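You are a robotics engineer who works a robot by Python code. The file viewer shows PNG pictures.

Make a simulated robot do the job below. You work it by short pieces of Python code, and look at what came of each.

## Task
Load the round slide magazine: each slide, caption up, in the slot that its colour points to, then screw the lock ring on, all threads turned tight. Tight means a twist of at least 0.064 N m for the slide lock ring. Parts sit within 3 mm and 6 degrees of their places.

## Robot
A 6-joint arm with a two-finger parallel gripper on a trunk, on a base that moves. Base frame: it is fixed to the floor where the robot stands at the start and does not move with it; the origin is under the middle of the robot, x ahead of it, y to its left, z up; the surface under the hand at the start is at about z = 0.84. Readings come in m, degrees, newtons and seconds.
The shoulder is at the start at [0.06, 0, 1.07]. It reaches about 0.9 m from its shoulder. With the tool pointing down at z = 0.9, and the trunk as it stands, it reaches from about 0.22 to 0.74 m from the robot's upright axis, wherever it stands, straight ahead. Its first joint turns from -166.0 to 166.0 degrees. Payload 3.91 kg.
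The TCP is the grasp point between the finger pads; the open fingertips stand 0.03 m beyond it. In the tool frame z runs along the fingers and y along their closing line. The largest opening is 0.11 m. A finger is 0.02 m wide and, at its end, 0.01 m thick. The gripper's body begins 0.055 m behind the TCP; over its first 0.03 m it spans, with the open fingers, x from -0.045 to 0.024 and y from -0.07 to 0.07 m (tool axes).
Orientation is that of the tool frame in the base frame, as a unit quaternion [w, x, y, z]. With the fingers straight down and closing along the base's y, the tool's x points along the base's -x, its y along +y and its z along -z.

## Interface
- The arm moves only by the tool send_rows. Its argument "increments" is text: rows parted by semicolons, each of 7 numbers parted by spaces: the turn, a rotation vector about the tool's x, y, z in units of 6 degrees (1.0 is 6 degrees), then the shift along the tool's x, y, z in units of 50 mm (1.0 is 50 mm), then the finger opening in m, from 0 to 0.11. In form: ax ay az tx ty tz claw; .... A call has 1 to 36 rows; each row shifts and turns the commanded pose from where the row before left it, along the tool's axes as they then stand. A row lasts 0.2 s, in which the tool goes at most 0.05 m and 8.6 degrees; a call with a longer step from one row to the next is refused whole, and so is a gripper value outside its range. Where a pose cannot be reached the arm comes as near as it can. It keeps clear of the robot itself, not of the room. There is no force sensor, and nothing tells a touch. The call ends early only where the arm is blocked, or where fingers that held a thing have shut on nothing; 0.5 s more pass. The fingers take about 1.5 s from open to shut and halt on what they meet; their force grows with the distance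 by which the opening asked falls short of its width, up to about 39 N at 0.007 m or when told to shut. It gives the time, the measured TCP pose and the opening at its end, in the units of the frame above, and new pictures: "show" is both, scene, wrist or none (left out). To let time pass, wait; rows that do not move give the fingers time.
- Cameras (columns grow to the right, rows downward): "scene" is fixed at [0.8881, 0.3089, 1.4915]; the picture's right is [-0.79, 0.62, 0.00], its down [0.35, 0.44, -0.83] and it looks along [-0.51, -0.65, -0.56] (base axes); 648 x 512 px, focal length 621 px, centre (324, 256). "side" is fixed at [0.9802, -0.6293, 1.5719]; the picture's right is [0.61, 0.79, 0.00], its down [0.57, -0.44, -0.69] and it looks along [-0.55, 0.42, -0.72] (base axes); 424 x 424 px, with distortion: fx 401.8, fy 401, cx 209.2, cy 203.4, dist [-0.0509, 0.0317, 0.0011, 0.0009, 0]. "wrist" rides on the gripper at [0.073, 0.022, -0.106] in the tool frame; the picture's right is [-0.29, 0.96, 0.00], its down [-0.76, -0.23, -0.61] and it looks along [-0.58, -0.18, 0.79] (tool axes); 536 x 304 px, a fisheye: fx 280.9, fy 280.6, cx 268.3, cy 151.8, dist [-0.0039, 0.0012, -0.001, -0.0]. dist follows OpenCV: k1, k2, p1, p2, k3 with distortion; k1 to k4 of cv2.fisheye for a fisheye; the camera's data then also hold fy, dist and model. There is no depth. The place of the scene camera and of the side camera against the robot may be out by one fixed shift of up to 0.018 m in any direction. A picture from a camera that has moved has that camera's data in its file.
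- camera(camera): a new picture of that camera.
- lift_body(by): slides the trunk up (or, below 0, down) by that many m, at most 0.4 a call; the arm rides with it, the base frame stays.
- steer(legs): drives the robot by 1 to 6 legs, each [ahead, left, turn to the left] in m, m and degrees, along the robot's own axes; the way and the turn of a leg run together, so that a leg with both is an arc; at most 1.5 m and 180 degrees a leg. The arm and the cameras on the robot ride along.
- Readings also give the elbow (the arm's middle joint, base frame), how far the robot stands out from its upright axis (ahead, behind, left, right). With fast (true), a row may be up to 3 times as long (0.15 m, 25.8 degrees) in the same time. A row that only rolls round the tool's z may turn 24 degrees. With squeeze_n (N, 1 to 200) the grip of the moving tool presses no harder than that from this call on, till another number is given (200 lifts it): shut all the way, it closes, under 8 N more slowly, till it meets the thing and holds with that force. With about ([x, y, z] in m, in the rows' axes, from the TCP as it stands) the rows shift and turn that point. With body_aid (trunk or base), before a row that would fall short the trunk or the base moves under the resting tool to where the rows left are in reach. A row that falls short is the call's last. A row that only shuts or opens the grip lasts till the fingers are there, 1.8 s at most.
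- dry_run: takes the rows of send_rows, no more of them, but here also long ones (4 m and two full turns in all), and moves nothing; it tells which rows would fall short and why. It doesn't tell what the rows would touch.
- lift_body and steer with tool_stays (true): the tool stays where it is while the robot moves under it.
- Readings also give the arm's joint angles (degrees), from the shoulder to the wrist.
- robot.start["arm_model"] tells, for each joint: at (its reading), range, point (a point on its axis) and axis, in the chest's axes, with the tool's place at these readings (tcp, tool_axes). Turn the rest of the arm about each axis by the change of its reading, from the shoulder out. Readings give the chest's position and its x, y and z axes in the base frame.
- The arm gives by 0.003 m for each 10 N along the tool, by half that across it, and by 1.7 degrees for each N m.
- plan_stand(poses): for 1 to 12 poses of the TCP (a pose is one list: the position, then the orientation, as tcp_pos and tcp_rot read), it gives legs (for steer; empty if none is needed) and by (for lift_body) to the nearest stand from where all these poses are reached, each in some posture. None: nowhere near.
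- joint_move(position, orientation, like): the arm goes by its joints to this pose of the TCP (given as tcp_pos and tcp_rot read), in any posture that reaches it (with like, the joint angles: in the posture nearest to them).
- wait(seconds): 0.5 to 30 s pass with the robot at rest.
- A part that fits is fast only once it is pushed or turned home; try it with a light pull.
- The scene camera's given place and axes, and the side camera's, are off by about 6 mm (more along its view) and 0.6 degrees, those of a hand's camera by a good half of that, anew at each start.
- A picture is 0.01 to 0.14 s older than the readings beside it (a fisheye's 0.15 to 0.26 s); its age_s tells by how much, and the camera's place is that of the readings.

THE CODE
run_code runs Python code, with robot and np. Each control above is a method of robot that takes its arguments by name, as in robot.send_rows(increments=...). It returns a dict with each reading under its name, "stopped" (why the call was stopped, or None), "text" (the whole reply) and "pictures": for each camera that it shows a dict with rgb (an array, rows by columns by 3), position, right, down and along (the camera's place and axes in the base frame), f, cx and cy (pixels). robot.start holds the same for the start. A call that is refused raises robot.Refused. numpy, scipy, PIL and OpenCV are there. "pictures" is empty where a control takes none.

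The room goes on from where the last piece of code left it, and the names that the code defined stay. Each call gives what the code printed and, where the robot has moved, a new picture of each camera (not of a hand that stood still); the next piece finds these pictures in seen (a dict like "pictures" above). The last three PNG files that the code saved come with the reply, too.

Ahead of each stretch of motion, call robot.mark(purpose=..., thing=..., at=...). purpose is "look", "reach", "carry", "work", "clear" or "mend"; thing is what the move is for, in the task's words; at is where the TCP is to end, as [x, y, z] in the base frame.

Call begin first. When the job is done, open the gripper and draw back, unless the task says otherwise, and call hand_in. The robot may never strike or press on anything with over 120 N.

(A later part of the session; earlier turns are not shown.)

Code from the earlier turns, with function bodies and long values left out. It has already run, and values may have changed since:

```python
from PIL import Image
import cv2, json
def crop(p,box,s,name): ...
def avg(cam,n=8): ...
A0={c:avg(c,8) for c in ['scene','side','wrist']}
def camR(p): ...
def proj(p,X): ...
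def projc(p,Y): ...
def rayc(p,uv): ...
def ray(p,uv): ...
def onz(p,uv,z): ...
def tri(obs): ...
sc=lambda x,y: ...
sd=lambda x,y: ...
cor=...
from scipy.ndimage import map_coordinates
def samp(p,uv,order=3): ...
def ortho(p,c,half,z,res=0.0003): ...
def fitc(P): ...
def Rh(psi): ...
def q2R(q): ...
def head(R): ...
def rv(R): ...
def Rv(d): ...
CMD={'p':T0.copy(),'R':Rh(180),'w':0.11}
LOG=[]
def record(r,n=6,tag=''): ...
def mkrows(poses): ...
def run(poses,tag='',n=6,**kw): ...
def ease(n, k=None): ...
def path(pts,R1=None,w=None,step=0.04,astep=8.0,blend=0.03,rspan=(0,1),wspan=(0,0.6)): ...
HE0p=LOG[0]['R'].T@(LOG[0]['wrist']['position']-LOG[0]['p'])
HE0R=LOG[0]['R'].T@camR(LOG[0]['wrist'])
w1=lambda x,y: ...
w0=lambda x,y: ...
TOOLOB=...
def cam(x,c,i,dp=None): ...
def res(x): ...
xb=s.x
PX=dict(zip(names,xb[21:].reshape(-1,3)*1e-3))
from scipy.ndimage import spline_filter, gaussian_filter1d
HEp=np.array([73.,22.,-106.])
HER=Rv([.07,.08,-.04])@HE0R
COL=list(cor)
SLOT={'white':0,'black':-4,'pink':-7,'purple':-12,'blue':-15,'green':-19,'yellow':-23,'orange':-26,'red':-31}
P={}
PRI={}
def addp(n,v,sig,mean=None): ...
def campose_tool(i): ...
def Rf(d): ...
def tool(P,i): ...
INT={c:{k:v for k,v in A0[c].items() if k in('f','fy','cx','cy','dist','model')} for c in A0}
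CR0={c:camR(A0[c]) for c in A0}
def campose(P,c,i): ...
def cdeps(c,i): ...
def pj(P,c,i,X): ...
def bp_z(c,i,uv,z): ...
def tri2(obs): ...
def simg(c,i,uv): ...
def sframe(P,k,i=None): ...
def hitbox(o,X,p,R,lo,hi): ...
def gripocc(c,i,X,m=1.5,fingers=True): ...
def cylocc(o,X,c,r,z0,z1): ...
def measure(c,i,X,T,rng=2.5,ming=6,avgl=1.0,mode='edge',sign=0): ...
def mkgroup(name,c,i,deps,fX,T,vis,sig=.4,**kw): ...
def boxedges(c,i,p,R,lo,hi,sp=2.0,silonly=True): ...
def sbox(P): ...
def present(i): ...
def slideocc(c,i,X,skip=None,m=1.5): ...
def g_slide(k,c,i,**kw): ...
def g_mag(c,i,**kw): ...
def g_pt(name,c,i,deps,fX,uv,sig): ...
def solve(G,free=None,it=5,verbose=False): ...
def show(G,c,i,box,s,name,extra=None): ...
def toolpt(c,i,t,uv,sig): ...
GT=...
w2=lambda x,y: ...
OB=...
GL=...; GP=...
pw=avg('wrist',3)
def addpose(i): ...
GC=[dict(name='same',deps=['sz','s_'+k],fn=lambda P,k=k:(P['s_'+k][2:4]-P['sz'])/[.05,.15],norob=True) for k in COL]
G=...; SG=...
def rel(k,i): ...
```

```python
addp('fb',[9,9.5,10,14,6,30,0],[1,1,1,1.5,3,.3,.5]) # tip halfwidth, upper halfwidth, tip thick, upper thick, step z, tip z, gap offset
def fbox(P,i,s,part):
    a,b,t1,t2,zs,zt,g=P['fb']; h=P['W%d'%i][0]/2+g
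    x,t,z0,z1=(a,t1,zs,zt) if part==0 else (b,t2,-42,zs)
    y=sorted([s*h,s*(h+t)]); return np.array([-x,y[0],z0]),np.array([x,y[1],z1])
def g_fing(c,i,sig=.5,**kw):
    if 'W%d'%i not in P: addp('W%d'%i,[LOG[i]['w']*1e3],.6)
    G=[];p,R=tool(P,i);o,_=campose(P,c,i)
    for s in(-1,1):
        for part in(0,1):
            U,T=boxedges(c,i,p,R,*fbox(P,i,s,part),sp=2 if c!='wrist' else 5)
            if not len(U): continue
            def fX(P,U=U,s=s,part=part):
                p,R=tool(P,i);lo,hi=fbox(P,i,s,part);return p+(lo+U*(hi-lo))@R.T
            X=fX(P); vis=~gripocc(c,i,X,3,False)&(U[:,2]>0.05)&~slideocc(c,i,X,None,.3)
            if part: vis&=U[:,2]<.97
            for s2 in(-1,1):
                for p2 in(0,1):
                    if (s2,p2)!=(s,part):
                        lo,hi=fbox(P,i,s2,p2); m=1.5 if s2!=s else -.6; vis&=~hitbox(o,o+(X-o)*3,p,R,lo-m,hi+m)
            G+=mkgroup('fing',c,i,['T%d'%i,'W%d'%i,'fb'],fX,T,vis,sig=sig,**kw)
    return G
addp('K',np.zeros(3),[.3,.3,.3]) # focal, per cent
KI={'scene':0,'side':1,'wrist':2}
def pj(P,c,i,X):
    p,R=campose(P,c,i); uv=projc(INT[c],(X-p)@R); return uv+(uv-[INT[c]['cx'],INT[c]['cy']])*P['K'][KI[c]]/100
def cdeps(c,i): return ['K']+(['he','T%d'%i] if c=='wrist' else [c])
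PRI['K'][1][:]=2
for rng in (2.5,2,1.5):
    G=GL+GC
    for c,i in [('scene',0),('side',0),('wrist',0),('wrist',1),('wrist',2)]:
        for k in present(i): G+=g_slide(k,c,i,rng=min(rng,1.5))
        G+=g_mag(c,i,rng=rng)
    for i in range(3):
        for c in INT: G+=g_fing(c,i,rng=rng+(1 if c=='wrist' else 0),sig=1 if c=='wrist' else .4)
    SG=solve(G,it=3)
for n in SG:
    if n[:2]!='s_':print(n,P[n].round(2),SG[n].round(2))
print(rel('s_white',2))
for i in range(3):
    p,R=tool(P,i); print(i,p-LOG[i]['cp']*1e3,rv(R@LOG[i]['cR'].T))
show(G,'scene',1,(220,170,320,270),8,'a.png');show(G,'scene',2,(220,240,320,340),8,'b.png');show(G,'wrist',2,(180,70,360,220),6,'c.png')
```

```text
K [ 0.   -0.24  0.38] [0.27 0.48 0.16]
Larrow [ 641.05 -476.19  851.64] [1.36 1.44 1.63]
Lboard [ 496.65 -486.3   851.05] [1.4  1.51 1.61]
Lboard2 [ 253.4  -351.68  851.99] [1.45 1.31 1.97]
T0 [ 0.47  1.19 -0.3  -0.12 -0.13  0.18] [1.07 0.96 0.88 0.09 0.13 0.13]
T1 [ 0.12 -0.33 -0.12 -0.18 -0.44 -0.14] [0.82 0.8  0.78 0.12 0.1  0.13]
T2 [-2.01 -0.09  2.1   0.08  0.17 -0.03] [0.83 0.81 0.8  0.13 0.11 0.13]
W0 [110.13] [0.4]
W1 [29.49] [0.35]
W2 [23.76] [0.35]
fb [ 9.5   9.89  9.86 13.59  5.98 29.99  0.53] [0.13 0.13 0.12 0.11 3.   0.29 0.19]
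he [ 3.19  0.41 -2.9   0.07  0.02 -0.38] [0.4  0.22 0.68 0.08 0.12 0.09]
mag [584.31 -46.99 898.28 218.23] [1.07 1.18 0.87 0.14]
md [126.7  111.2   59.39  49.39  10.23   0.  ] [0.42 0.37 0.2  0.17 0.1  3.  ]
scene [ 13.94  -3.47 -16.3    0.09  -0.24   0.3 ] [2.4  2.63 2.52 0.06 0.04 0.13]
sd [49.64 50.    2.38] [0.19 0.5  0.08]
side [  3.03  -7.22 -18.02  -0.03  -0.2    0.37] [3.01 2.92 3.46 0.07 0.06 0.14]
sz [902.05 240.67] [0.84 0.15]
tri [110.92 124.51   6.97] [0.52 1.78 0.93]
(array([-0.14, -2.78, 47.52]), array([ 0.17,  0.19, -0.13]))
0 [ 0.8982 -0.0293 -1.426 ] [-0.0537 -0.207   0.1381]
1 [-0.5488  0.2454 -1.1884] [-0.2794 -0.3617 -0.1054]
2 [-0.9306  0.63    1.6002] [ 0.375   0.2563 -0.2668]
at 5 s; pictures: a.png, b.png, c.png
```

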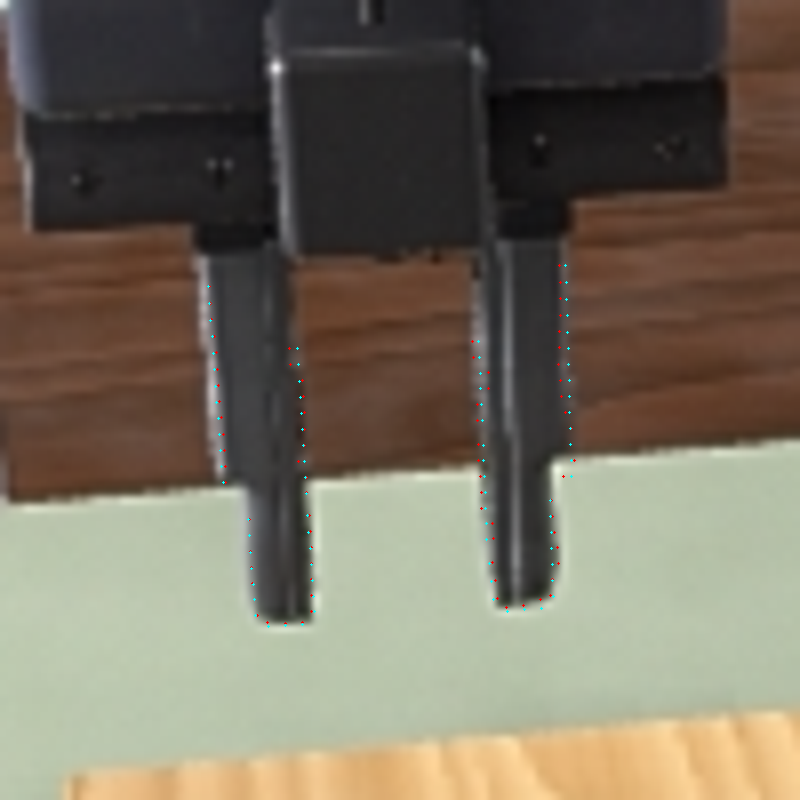

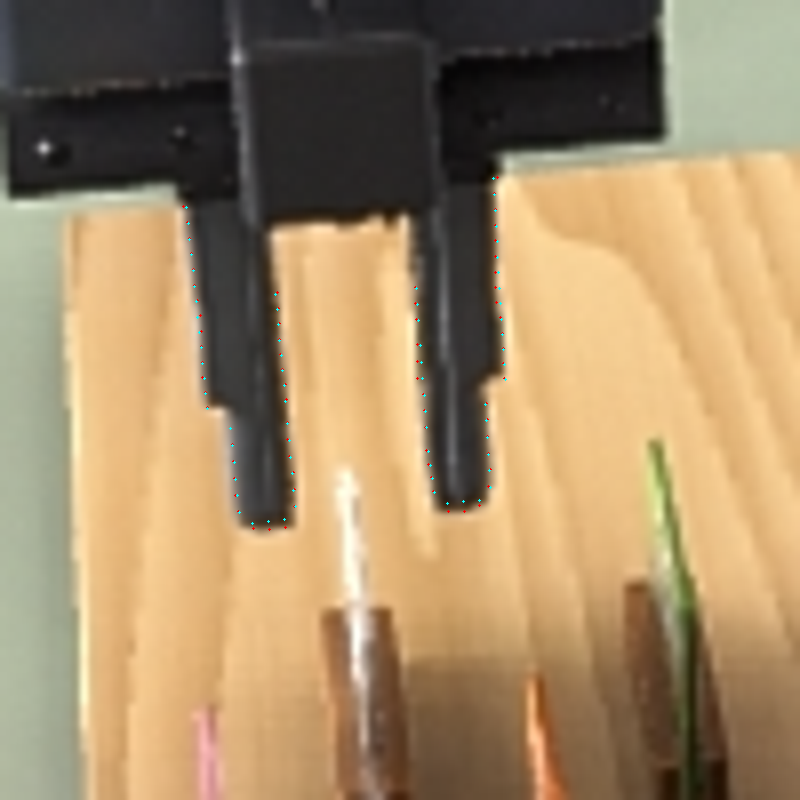

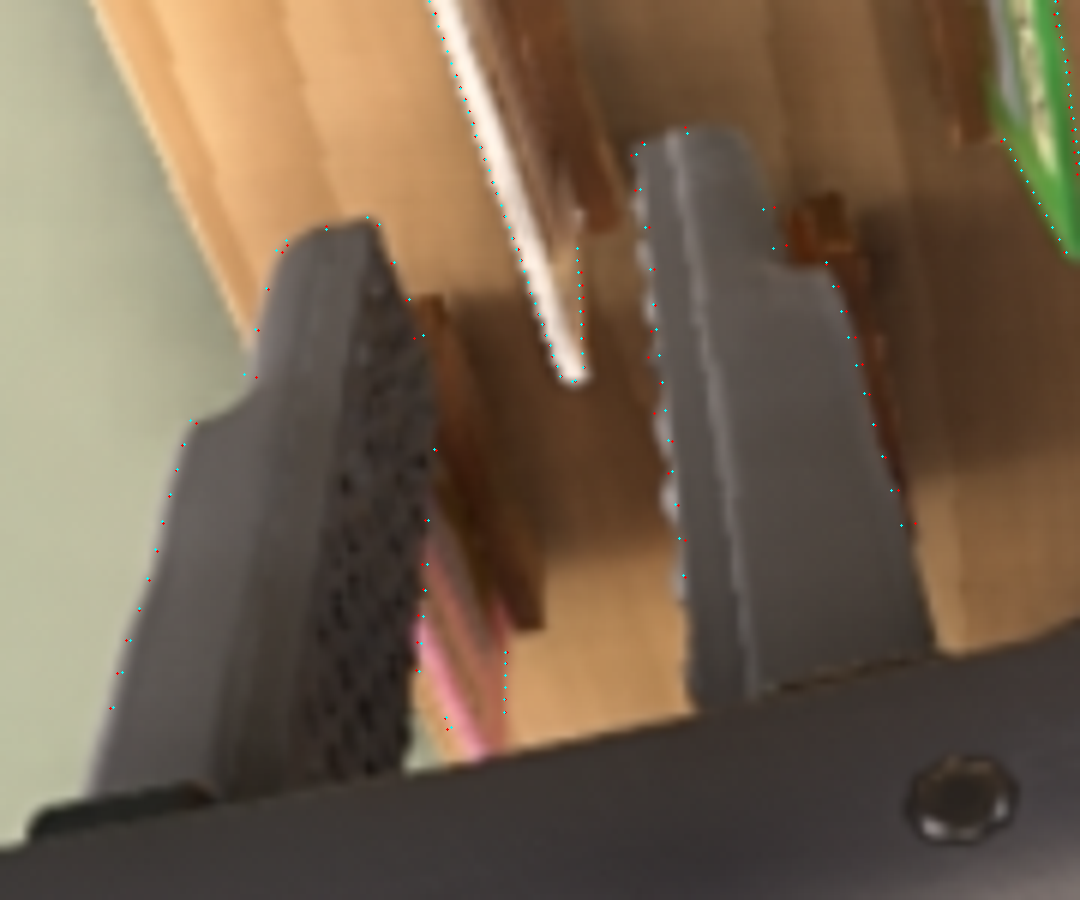

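```python
PRI['K'][1][:]=.2
GRIP=np.array([-6.,0,21.])
def corr(i,pd,Rd):
    # command that takes the seen tool pose of entry i to (pd mm,Rd)
    p,R=tool(P,i); return LOG[i]['cp']+(pd-p)*1e-3, Rd@R.T@LOG[i]['cR']
def grasp_pose(k):
    R=Rh(P['sz'][1]); return P['s_'+k][:3]-R@GRIP,R
pc,Rc=corr(2,*grasp_pose('white')); print(pc,rv(Rc@CMD['R'].T))
robot.mark(purpose='reach',thing='white slide',at=pc.tolist())
e=run(path([pc+[0,0,.014],pc],Rc,0.018,step=0.012,blend=.008),'at white')
def fitpose(i,rngs=(5,3,2,1.5),mag=True,extra=()):
    addpose(i)
    for rng in rngs:
        G=[]
        for k in present(i):
            if k[0]=='s': G+=g_slide(k,'wrist',i,rng=rng,ming=12 if rng>2 else 6,sig=.4*max(1,rng/1.5))
        if mag: G+=g_mag('wrist',i,rng=rng,sig=.4*max(1,rng/1.5))
        S=solve(G,['T%d'%i],it=3)
    r=np.concatenate([g['fn'](P)*g['sg'] for g in G]); p,R=tool(P,i)
    print('pose',i,'n',len(r),'med px',np.median(abs(r)).round(2),'true-cmd',(p-LOG[i]['cp']*1e3).round(2),rv(R@LOG[i]['cR'].T).round(2),'true-camread',P['T%d'%i].round(2))
    return G
def seed(i,j):
    addpose(i); p,R=tool(P,j); e=LOG[i]
    P['T%d'%i]=np.r_[p+(e['cp']-LOG[j]['cp'])*1e3-e['bp'],rv(e['cR']@LOG[j]['cR'].T@R@e['bR'].T)]
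seed(3,2);G=fitpose(3); print(rel('s_white',3))
G+=g_fing('scene',3)+g_fing('wrist',3)
show(G,'scene',3,(220,260,320,360),8,'b.png');show(G,'wrist',3,(200,0,536,200),4,'c.png')
```

```text
[ 0.5407 -0.3045  0.9215] [-0.3753 -0.2558  0.1334]
3 at white t 6.2 stopped None p [ 0.5416 -0.3033  0.9201] err mm [ 0.9  1.2 -1.4] rot err [-0.07  0.13  0.01] w 0.0186 j [32.2, 54.6, 0.0, 62.2, -0.3, 62.7, -93.1] chest [0.0013, -0.0002, 1.0692]
pose 3 n 304 med px 0.18 true-cmd [-0.67  0.74  1.07] [-0.01 -0.13  0.07] true-camread [-1.17 -0.84  3.05  0.04 -0.11 -0.11]
(array([-5.83,  0.32, 20.45]), array([-0.76, -0.16,  0.34]))
at 6 s; pictures: scene, wrist, side, b.png, c.png
```

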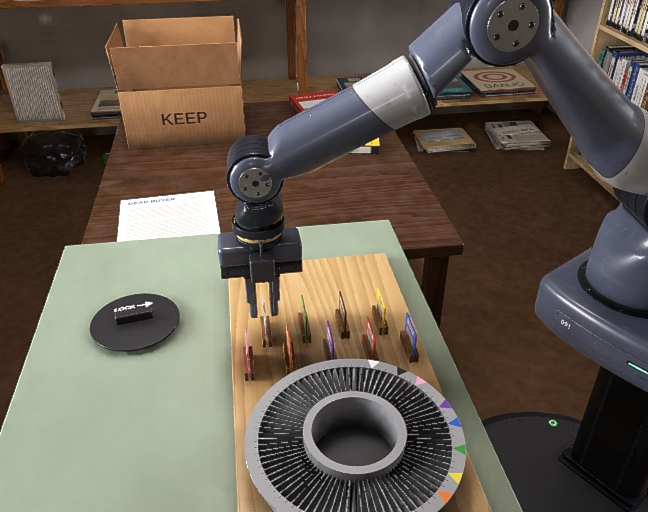

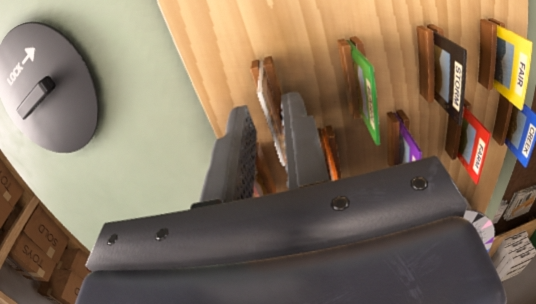

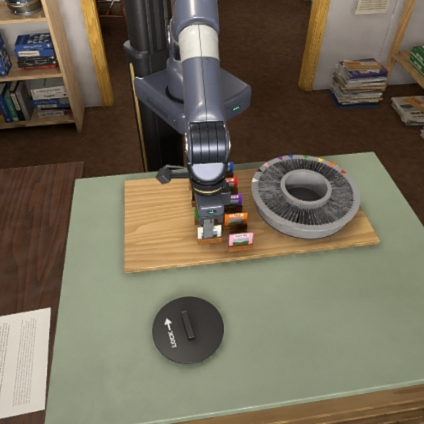

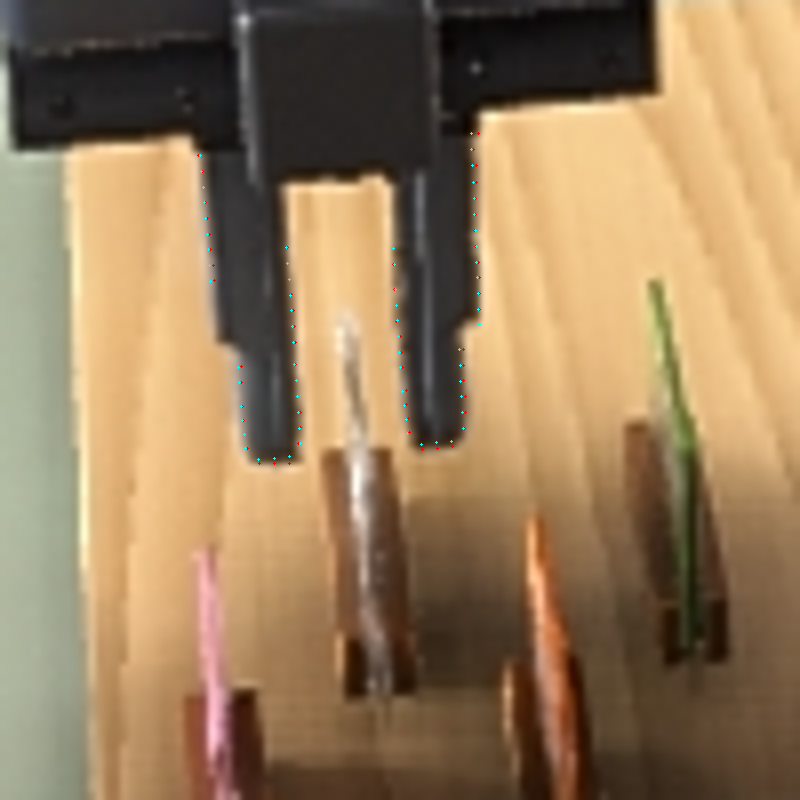

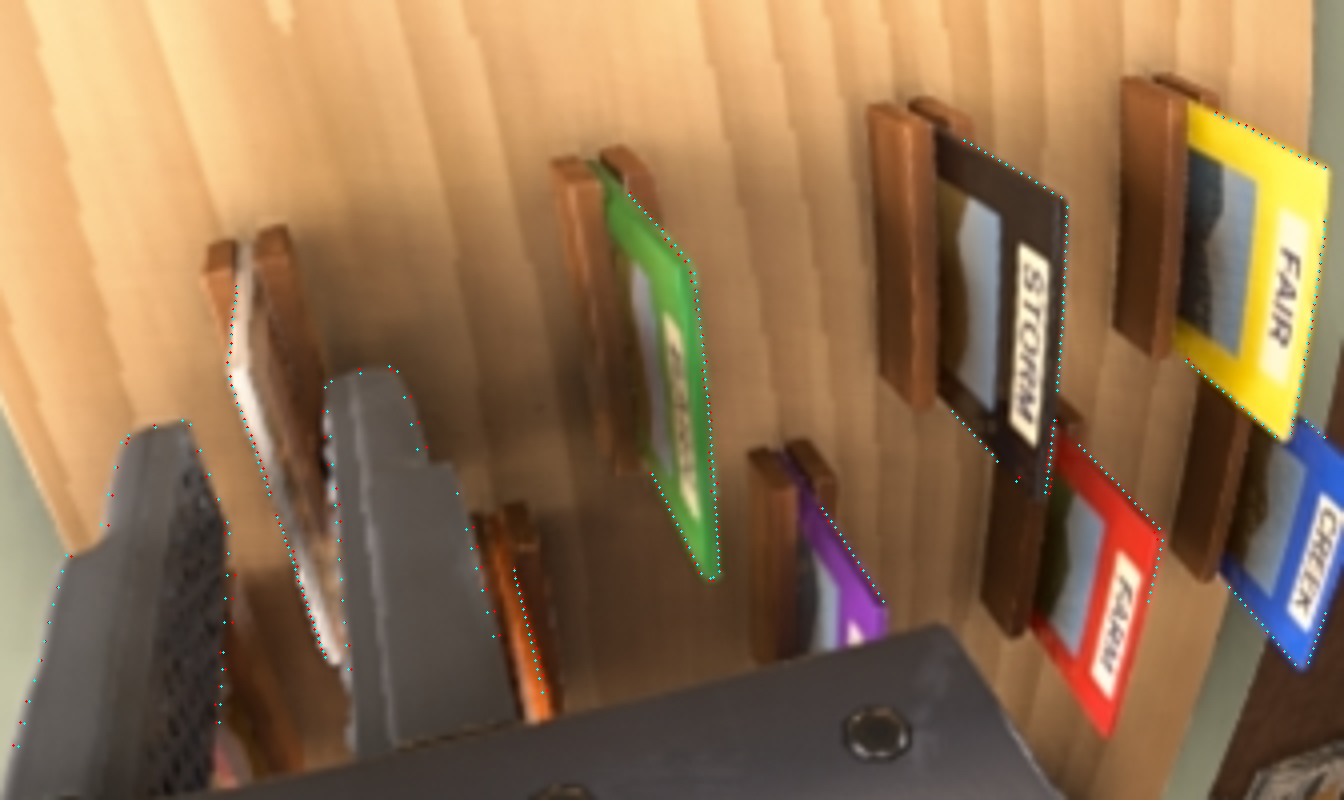

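```python
e=run([(CMD['p'],CMD['R'],0.0)],'grip white',squeeze_n=14)
seed(4,3);G=fitpose(4); print(rel('s_white',4))
show(G,'wrist',4,(200,30,400,200),6,'c.png')
```

```text
4 grip white t 7.8 stopped None p [ 0.5413 -0.3037  0.9202] err mm [ 0.6  0.8 -1.3] rot err [-0.17  0.07  0.01] w 0.0016 j [32.2, 54.7, 0.0, 62.0, -0.4, 62.9, -92.9] chest [0.0011, -0.0002, 1.0691]
pose 4 n 271 med px 0.21 true-cmd [-0.88  1.12 -1.15] [ 0.04  0.31 -0.02] true-camread [-1.05 -0.1   0.78  0.11  0.2  -0.1 ]
(array([-5.65, -0.18, 18.22]), array([-0.36, -0.33,  0.25]))
at 8 s; pictures: scene, wrist, side, c.png
```

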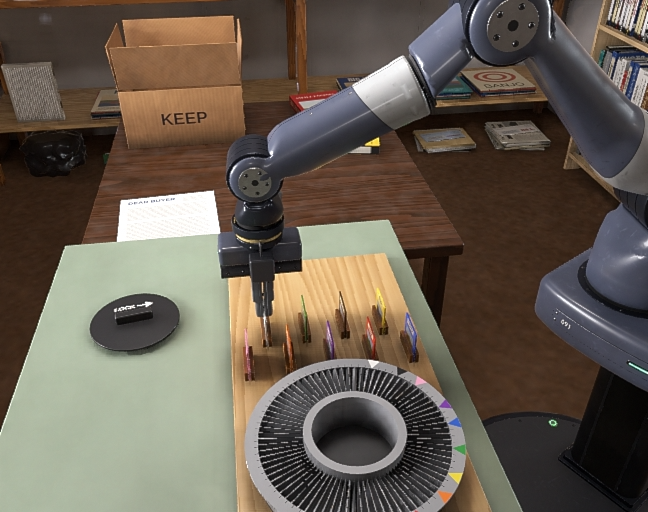

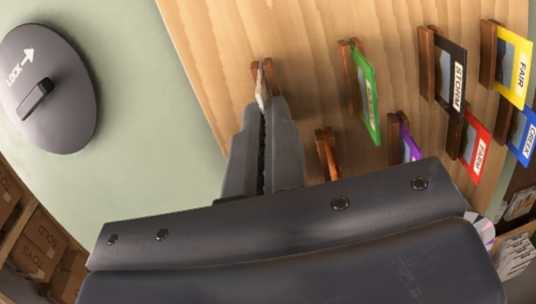

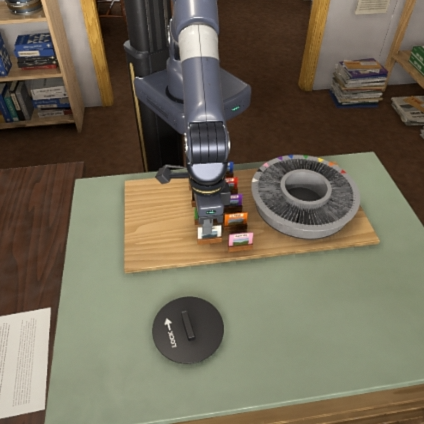

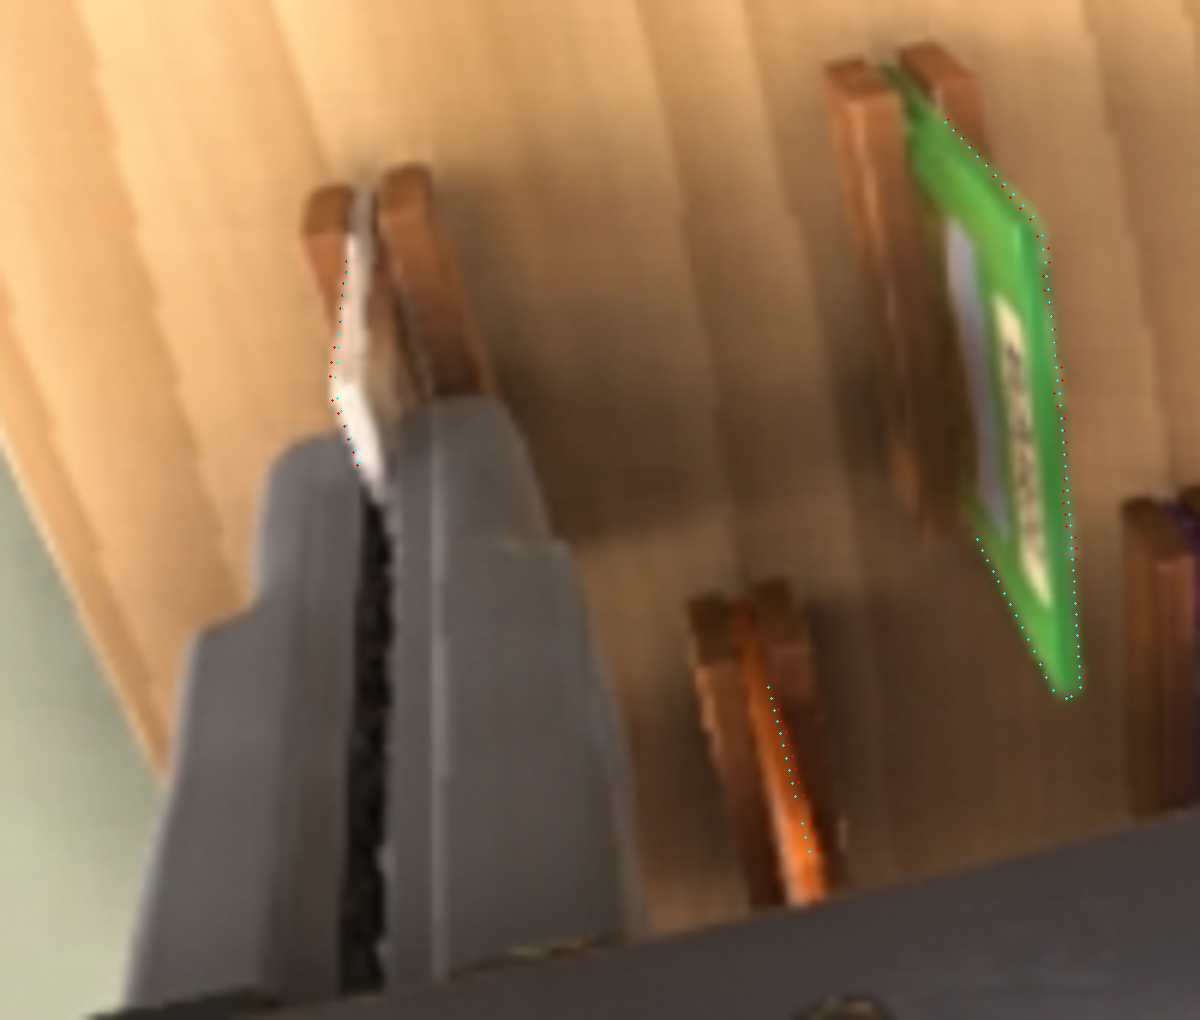

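```python
def shift(c,i,j,box):
    a=cv2.cvtColor(LOG[i][c]['f32'].astype(np.float32),cv2.COLOR_RGB2GRAY);b=cv2.cvtColor(LOG[j][c]['f32'].astype(np.float32),cv2.COLOR_RGB2GRAY)
    Wm=np.array([[1,0,box[0]],[0,1,box[1]]],np.float32)
    try: cc,Wm=cv2.findTransformECC(a[box[1]:box[3],box[0]:box[2]].copy(),b,Wm,cv2.MOTION_TRANSLATION,(3,100,1e-6),None,3)
    except Exception as ex: return None
    return (Wm[:,2]-box[:2]).round(2),round(cc,3)
for n,b in [('wristcap',(240,168,272,200)),('body',(222,236,300,272)),('ring',(420,70,470,120)),('elbow',(497,8,540,48)),('chest',(550,305,590,340)),('mag',(300,380,420,480))]:
    print(n,shift('scene',3,4,b))
for j in range(1,5): print('chest',j,shift('scene',0,j,(550,305,590,340)),shift('side',0,j,(195,100,245,125)),shift('scene',0,j,(540,412,570,435)),LOG[j]['r']['chest position'],LOG[j]['r']['elbow'],LOG[j]['wrist']['position'],LOG[j]['r']['chest axes'])
for n,b in [('ring',(5,40,70,120)),('green',(335,35,385,140)),('black',(415,25,470,120)),('yellow',(478,20,530,100))]: print(n,shift('wrist',3,4,b))
```

```text
wristcap (array([-0.4 , -0.41]), 0.953)
body (array([-0.46, -0.3 ]), 0.97)
ring (array([-0.34, -0.02]), 0.994)
elbow (array([-0.22,  0.29]), 0.948)
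chest (array([0.18, 0.08]), 0.988)
mag (array([0., 0.]), 1.0)
chest 1 (array([-0.39,  0.26]), 0.99) (array([-1.16, -2.71]), 0.62) (array([-0.07,  0.01]), 0.997) [0.0011, -0.0002, 1.0692] [0.2568, -0.1262, 1.3527] [ 0.4685 -0.351   1.1451] [[1.0, 0.0, -0.0008], [0.0, 1.0, 0.0002], [0.0008, -0.0002, 1.0]]
chest 2 (array([-0.56,  0.2 ]), 0.987) None (array([-0.07,  0.02]), 0.997) [0.0013, -0.0002, 1.0692] [0.2901, -0.1432, 1.3159] [ 0.4876 -0.3509  1.0533] [[1.0, 0.0, -0.001], [0.0, 1.0, 0.0003], [0.001, -0.0003, 1.0]]
chest 3 (array([-0.46,  0.25]), 0.987) (array([-12.52,   4.66]), 0.452) (array([-0.09,  0.01]), 0.997) [0.0013, -0.0002, 1.0692] [0.2979, -0.1504, 1.3052] [ 0.4862 -0.3554  1.0256] [[1.0, 0.0, -0.0009], [0.0, 1.0, 0.0003], [0.0009, -0.0003, 1.0]]
chest 4 (array([-0.32,  0.25]), 0.987) (array([-13.55,   6.4 ]), 0.469) (array([-0.08, -0.  ]), 0.998) [0.0011, -0.0002, 1.0691] [0.2979, -0.1504, 1.3052] [ 0.486  -0.3556  1.0258] [[1.0, 0.0, -0.0008], [0.0, 1.0, 0.0003], [0.0008, -0.0003, 1.0]]
ring (array([-0.92,  1.21]), 0.999)
green (array([-0.07,  0.63]), 0.995)
black (array([0.39, 0.57]), 0.997)
yellow (array([0.44, 0.34]), 0.999)
at 8 s; pictures: none, as the robot has not moved
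```

```python
def slot_pose(k,zb,dr=0.,hand=None):
    # tool pose that puts the held slide's bottom edge zb mm above the rim, in slot k
    psi=P['mag'][3]+4.5*SLOT[k]; Rs=Rh(psi); r=(P['md'][1]+P['md'][2])/2+dr
    top=P['mag'][:3]+Rs[:,0]*r+[0,0,zb+P['sd'][1]]
    h=P['h_'+k] if hand is None else hand; R=Rs@Rf(h[3:]).T
    return top-R@h[:3],R
addp('h_white',[-5.75,0,20,0,0,0],[.5,.2,1,.3,.4,.3])
LEFT=[k for k in COL if k!='white']; DONE=[]
pd,Rd=slot_pose('white',18,1.0); print(pd)
robot.mark(purpose='carry',thing='white slide',at=(slot_pose('white',-39)[0]/1e3).tolist())
p0=CMD['p'].copy()
ps=path([[p0[0],p0[1],1.003],[pd[0]/1e3,pd[1]/1e3,1.003],pd/1e3],Rd,0.,step=0.028,blend=.025,rspan=(.25,.9))
print(len(ps))
e=run(ps,'hover white'); e['present']=['s_'+k for k in LEFT]+['h_white']
seed(5,4);G=fitpose(5)
G+=g_slide('h_white','wrist',5)+g_slide('h_white','scene',5)+g_fing('scene',5)
show(G,'wrist',5,(100,0,440,220),4,'c.png');show(G,'scene',5,(300,270,440,420),7,'b.png');crop(e['wrist'],(200,10,360,150),8,'a.png')
```

```text
[ 512.0058 -103.9432  986.2757]
14
5 hover white t 11.2 stopped None p [ 0.511  -0.1021  0.9866] err mm [-1.   1.8  0.3] rot err [ 0.04 -0.11  0.05] w 0.0016 j [12.9, 35.2, 0.0, 84.7, 0.2, 60.1, -51.2] chest [0.0011, 0.0003, 1.0692]
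pose 5 n 542 med px 0.24 true-cmd [-1.14  0.71  2.37] [-0.4   0.33  0.05] true-camread [-0.19  0.04  2.9  -0.45  0.43  0.09]
at 11 s; pictures: scene, wrist, side, c.png, b.png, a.png
```

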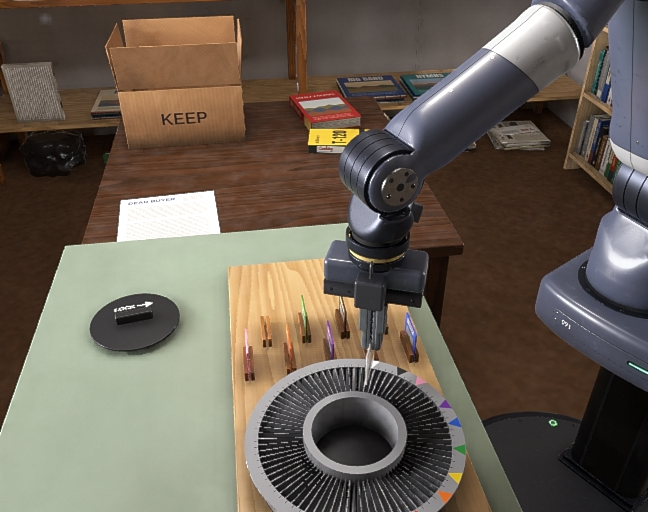

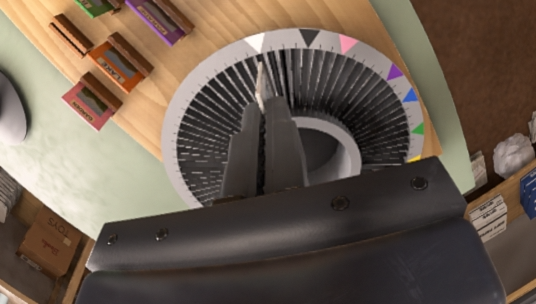

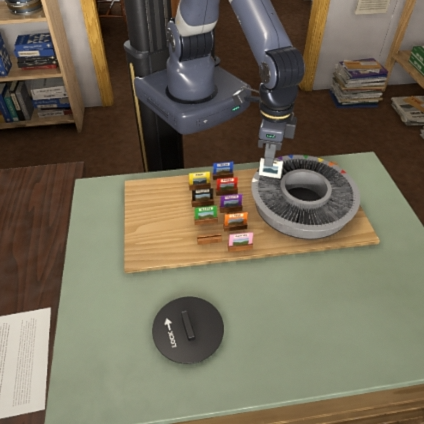

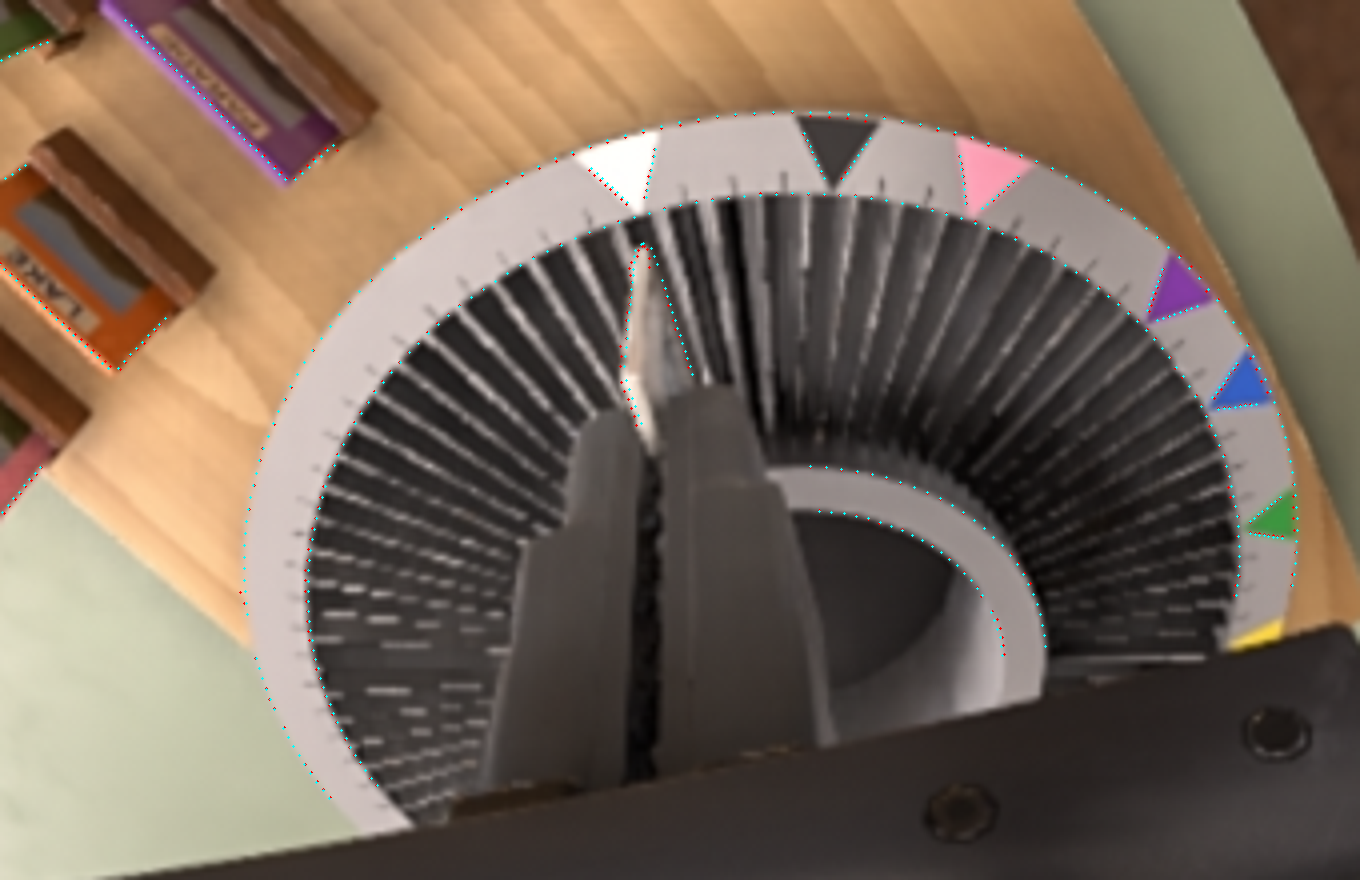

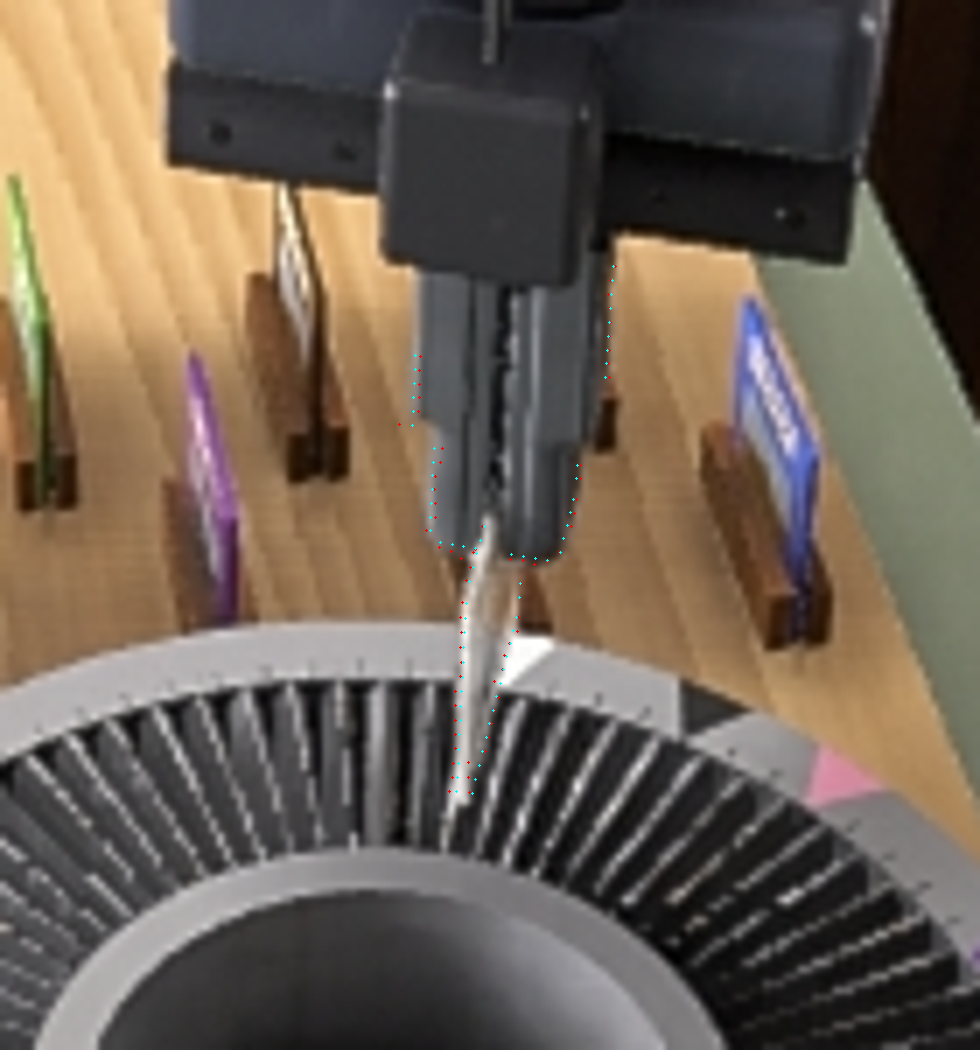

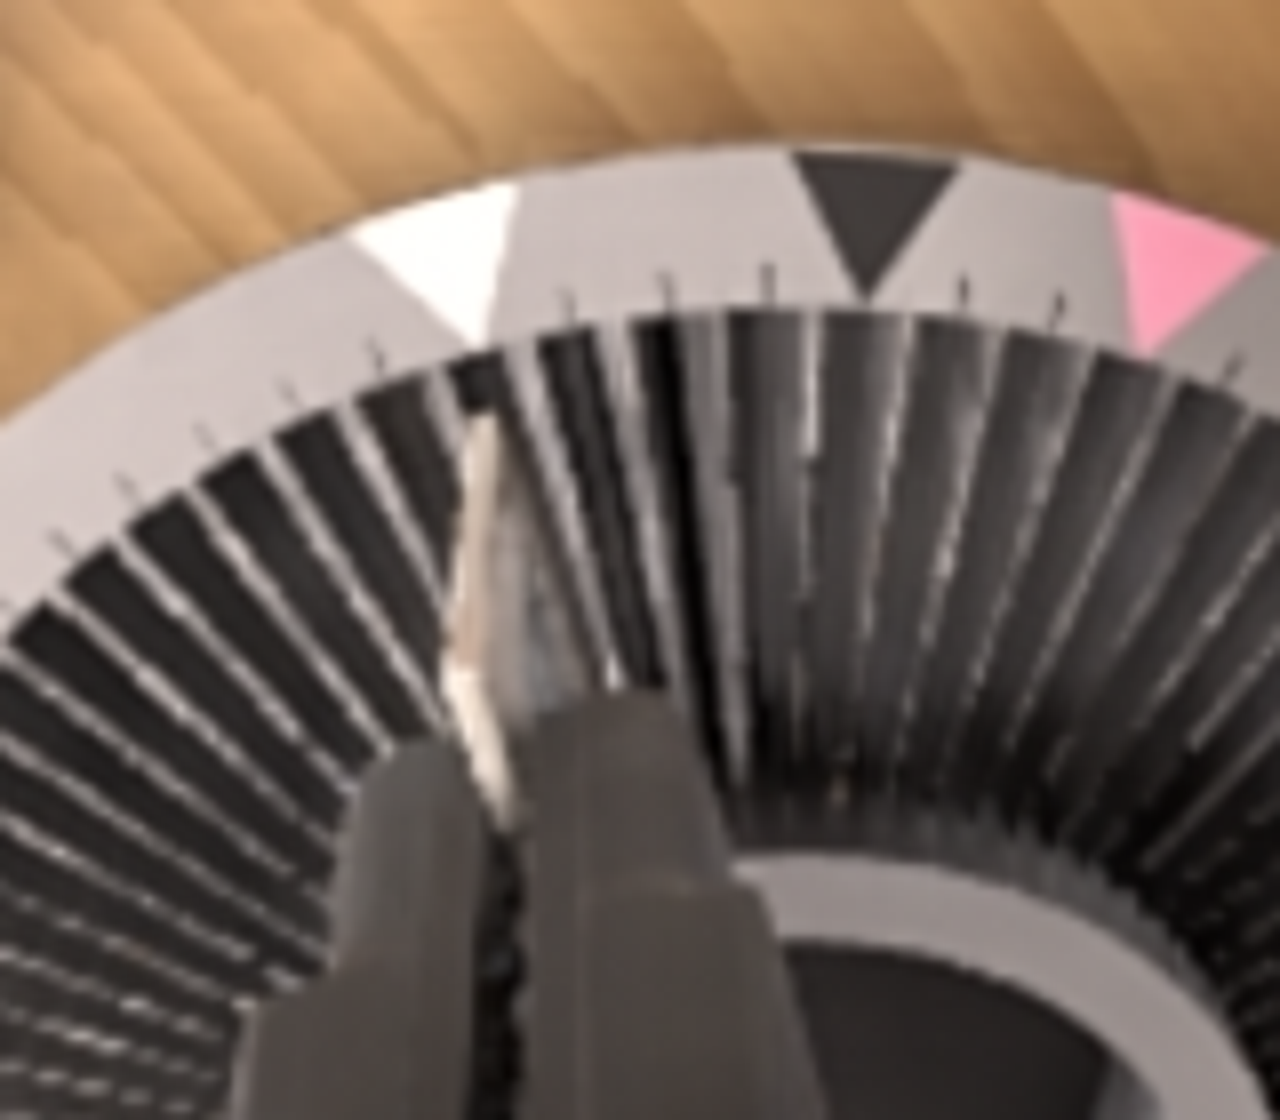

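```python
def g_ticks(c,i,rng=1.5):
    K=np.array([(s,r) for s in range(-60,20) if s not in SLOT.values() for r in (1.8,3.)])
    def fX(P,dr=0):
        a=np.radians(P['mag'][3]+4.5*K[:,0]); r=P['md'][1]+K[:,1]+dr; return P['mag'][:3]+np.c_[r*np.cos(a),r*np.sin(a),0*a]
    X=fX(P);o,_=campose(P,c,i)
    return mkgroup('tick',c,i,['mag','md'],fX,fX(P,1)-X,~gripocc(c,i,X,2)&~slideocc(c,i,X,None,2),sig=.35,rng=rng,mode='line',sign=-1,ming=12,avgl=.7)
# lock ring disc and board edges as extra landmarks
c0=tri2([('scene',0,np.array([70+518/8-.5,270+415/8-.5])),('side',0,np.array([140+481/10-.5,285+449/10-.5])),('wrist',1,w1(243,149))]);print(c0)
addp('ring',[*c0[0],75],[5,5,5,5])
def g_ring(c,i,**kw):
    a=np.radians(np.arange(0,360,4.)); u=np.c_[np.cos(a),np.sin(a),0*a]; T=np.c_[-np.sin(a),np.cos(a),0*a]
    o,_=campose(P,c,i); X=P['ring'][:3]+u*P['ring'][3]; near=(((o-X)*u).sum(1)>0)*1.
    fX=lambda P:P['ring'][:3]+u*P['ring'][3]-np.outer(near,[0,0,P['rt'][0]])
    return mkgroup('ring',c,i,['ring','rt'],fX,T,~gripocc(c,i,X,3),**kw)
addp('rt',[2.5],1.5)
print(fitc(bp_z('side',0,np.array([[140+u/10-.5,285+v/10-.5] for u,v in [(121,460),(485,113),(840,440),(480,786)]]),851)))
P['ring'][:2],P['ring'][3]=fitc(bp_z('side',0,np.array([[140+u/10-.5,285+v/10-.5] for u,v in [(121,460),(485,113),(840,440),(480,786)]]),851)); P['ring'][2]=851;PRI['ring']=(P['ring'].copy(),PRI['ring'][1])
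LOG[4]['present']=['s_'+k for k in LEFT]+['h_white']
def groups(i,rng=1.5,fing=True):
    G=[]
    for k in present(i):
        if k[0]=='s': G+=g_slide(k,'wrist',i,rng=min(rng,1.5))
        elif k[0]=='h' and not LOG[i]['tag'].startswith('grip'):
            for c in INT: G+=g_slide(k,c,i,rng=min(rng,1.5),ming=12)
    G+=g_mag('wrist',i,rng=rng)+g_ring('wrist',i,rng=rng+1)+g_ticks('wrist',i)
    if fing:
        for c in INT: G+=g_fing(c,i,rng=rng,sig=1.5 if c=='wrist' else .5)
    return G
def allgroups(idx,rng=1.5):
    G=GL+GC
    for c in ('scene','side'):
        for k in present(0): G+=g_slide(k,c,0,rng=1.5)
        G+=g_mag(c,0,rng=rng)+g_ring(c,0,rng=rng+1)
    G+=g_ticks('scene',0)
    for i in idx: G+=groups(i,rng)
    return G
def inslot(k,i):
    # slide's bottom corners in slot axes (radial from the middle, sideways, height over rim)
    Rs=Rh(P['mag'][3]+4.5*SLOT[k]); o=P['mag'][:3]+Rs[:,0]*(P['md'][1]+P['md'][2])/2
    p,R=sframe(P,'h_'+k,i); W,H,t=P['sd']; b=Rs.T@(p+R[:,2]*H-o)*[1,1,-1]
    print(k,i,'bottom centre (rad,side,up)',b.round(2),'rot',rv(Rs.T@R).round(2),'hand',P['h_'+k].round(2)); return b
for rng in (2,1.5,1.5):
    G=allgroups(range(6),rng); SG=solve(G,it=4); inslot('white',5)
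for n in SG:
    if n[:2]!='s_':print(n,P[n].round(2),SG[n].round(2))
print(rel('s_white',3),rel('s_white',4))
for i in range(6):
    p,R=tool(P,i); print(i,(p-LOG[i]['cp']*1e3).round(2),rv(R@LOG[i]['cR'].T).round(2))
show(G,'wrist',5,(180,10,380,160),7,'c.png');show(G,'side',5,(240,120,330,210),10,'b.png');show(G,'wrist',3,(0,0,536,200),3,'a.png')
```

```text
(array([ 680.3051, -455.7838,  842.8264]), [array([1.7, 1.4]), array([-0.6, -0.6]), array([-1.4, -0.1])])
(array([ 681.8349, -455.0665]), np.float64(67.42812366134297))
white 5 bottom centre (rad,side,up) [ 1.5   0.9  19.75] rot [-0.2  -0.09  0.01] hand [-5.95 -0.46 19.53 -0.13 -0.13  0.05]
white 5 bottom centre (rad,side,up) [ 1.47  0.88 19.71] rot [-0.18 -0.09  0.02] hand [-5.91 -0.46 19.52 -0.14 -0.11  0.06]
white 5 bottom centre (rad,side,up) [ 1.46  0.88 19.69] rot [-0.18 -0.09  0.03] hand [-5.89 -0.44 19.56 -0.15 -0.11  0.07]
K [-0.3  -0.22  0.16] [0.14 0.18 0.07]
Larrow [ 641.28 -476.36  850.73] [1.12 1.25 1.41]
Lboard [ 496.87 -486.56  850.37] [1.29 1.33 1.48]
Lboard2 [ 253.26 -351.35  851.3 ] [1.31 1.2  1.7 ]
T0 [ 0.95  1.5  -0.09 -0.08 -0.    0.11] [0.94 0.82 0.74 0.08 0.11 0.1 ]
T1 [ 0.44 -0.68 -1.21  0.13 -0.48 -0.17] [0.6  0.6  0.6  0.1  0.09 0.09]
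T2 [-1.62  0.32  1.64 -0.12  0.07  0.01] [0.59 0.59 0.58 0.1  0.09 0.09]
T3 [-0.68 -0.65  1.86  0.   -0.05 -0.08] [0.59 0.59 0.59 0.1  0.09 0.09]
T4 [-0.56 -0.2   0.66 -0.06 -0.   -0.06] [0.59 0.59 0.59 0.11 0.09 0.09]
T5 [ 0.15  0.23  1.39 -0.03  0.13  0.11] [0.67 0.74 0.58 0.08 0.1  0.1 ]
W0 [110.21] [0.35]
W1 [29.52] [0.28]
W2 [23.81] [0.28]
W3 [18.73] [0.28]
W4 [1.46] [0.31]
W5 [1.53] [0.32]
fb [ 9.67 10.01  9.87 13.46  6.02 29.97  0.63] [0.13 0.15 0.11 0.11 3.   0.28 0.14]
h_white [-5.89 -0.44 19.56 -0.15 -0.11  0.07] [0.22 0.09 0.46 0.14 0.29 0.17]
he [ 3.06  0.63 -2.89  0.14  0.08 -0.33] [0.32 0.2  0.55 0.07 0.1  0.09]
mag [584.82 -46.47 897.9  218.25] [0.78 0.87 0.65 0.11]
md [126.67 111.36  59.46  49.48  10.02   0.  ] [0.35 0.31 0.17 0.14 0.07 3.  ]
ring [ 682.4  -455.37  848.99   67.55] [0.86 0.85 0.71 0.19]
rt [-0.35] [0.21]
scene [ 14.35  -3.31 -18.25   0.04  -0.16   0.33] [1.8  1.98 1.82 0.04 0.03 0.11]
sd [49.87 49.99  2.4 ] [0.15 0.37 0.06]
side [  2.4   -8.88 -19.3    0.09  -0.23   0.27] [1.91 1.81 2.12 0.05 0.06 0.11]
sz [900.66 240.75] [0.65 0.13]
tri [111.41 124.52   6.96] [0.37 1.77 0.95]
(array([-5.98,  0.26, 20.64]), array([-0.38, -0.23,  0.37])) (array([-6.06, -0.02, 19.48]), array([-0.27, -0.39,  0.29]))
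0 [ 1.38  0.28 -1.21] [-0.01 -0.08  0.07]
1 [-0.23 -0.11 -2.28] [ 0.03 -0.4  -0.13]
2 [-0.53  1.04  1.14] [ 0.18  0.15 -0.22]
3 [-0.18  0.93 -0.12] [-0.04 -0.07  0.1 ]
4 [-0.4   1.03 -1.27] [-0.13  0.1   0.02]
5 [-0.8   0.9   0.86] [0.02 0.03 0.07]
at 11 s; pictures: c.png, b.png, a.png
```

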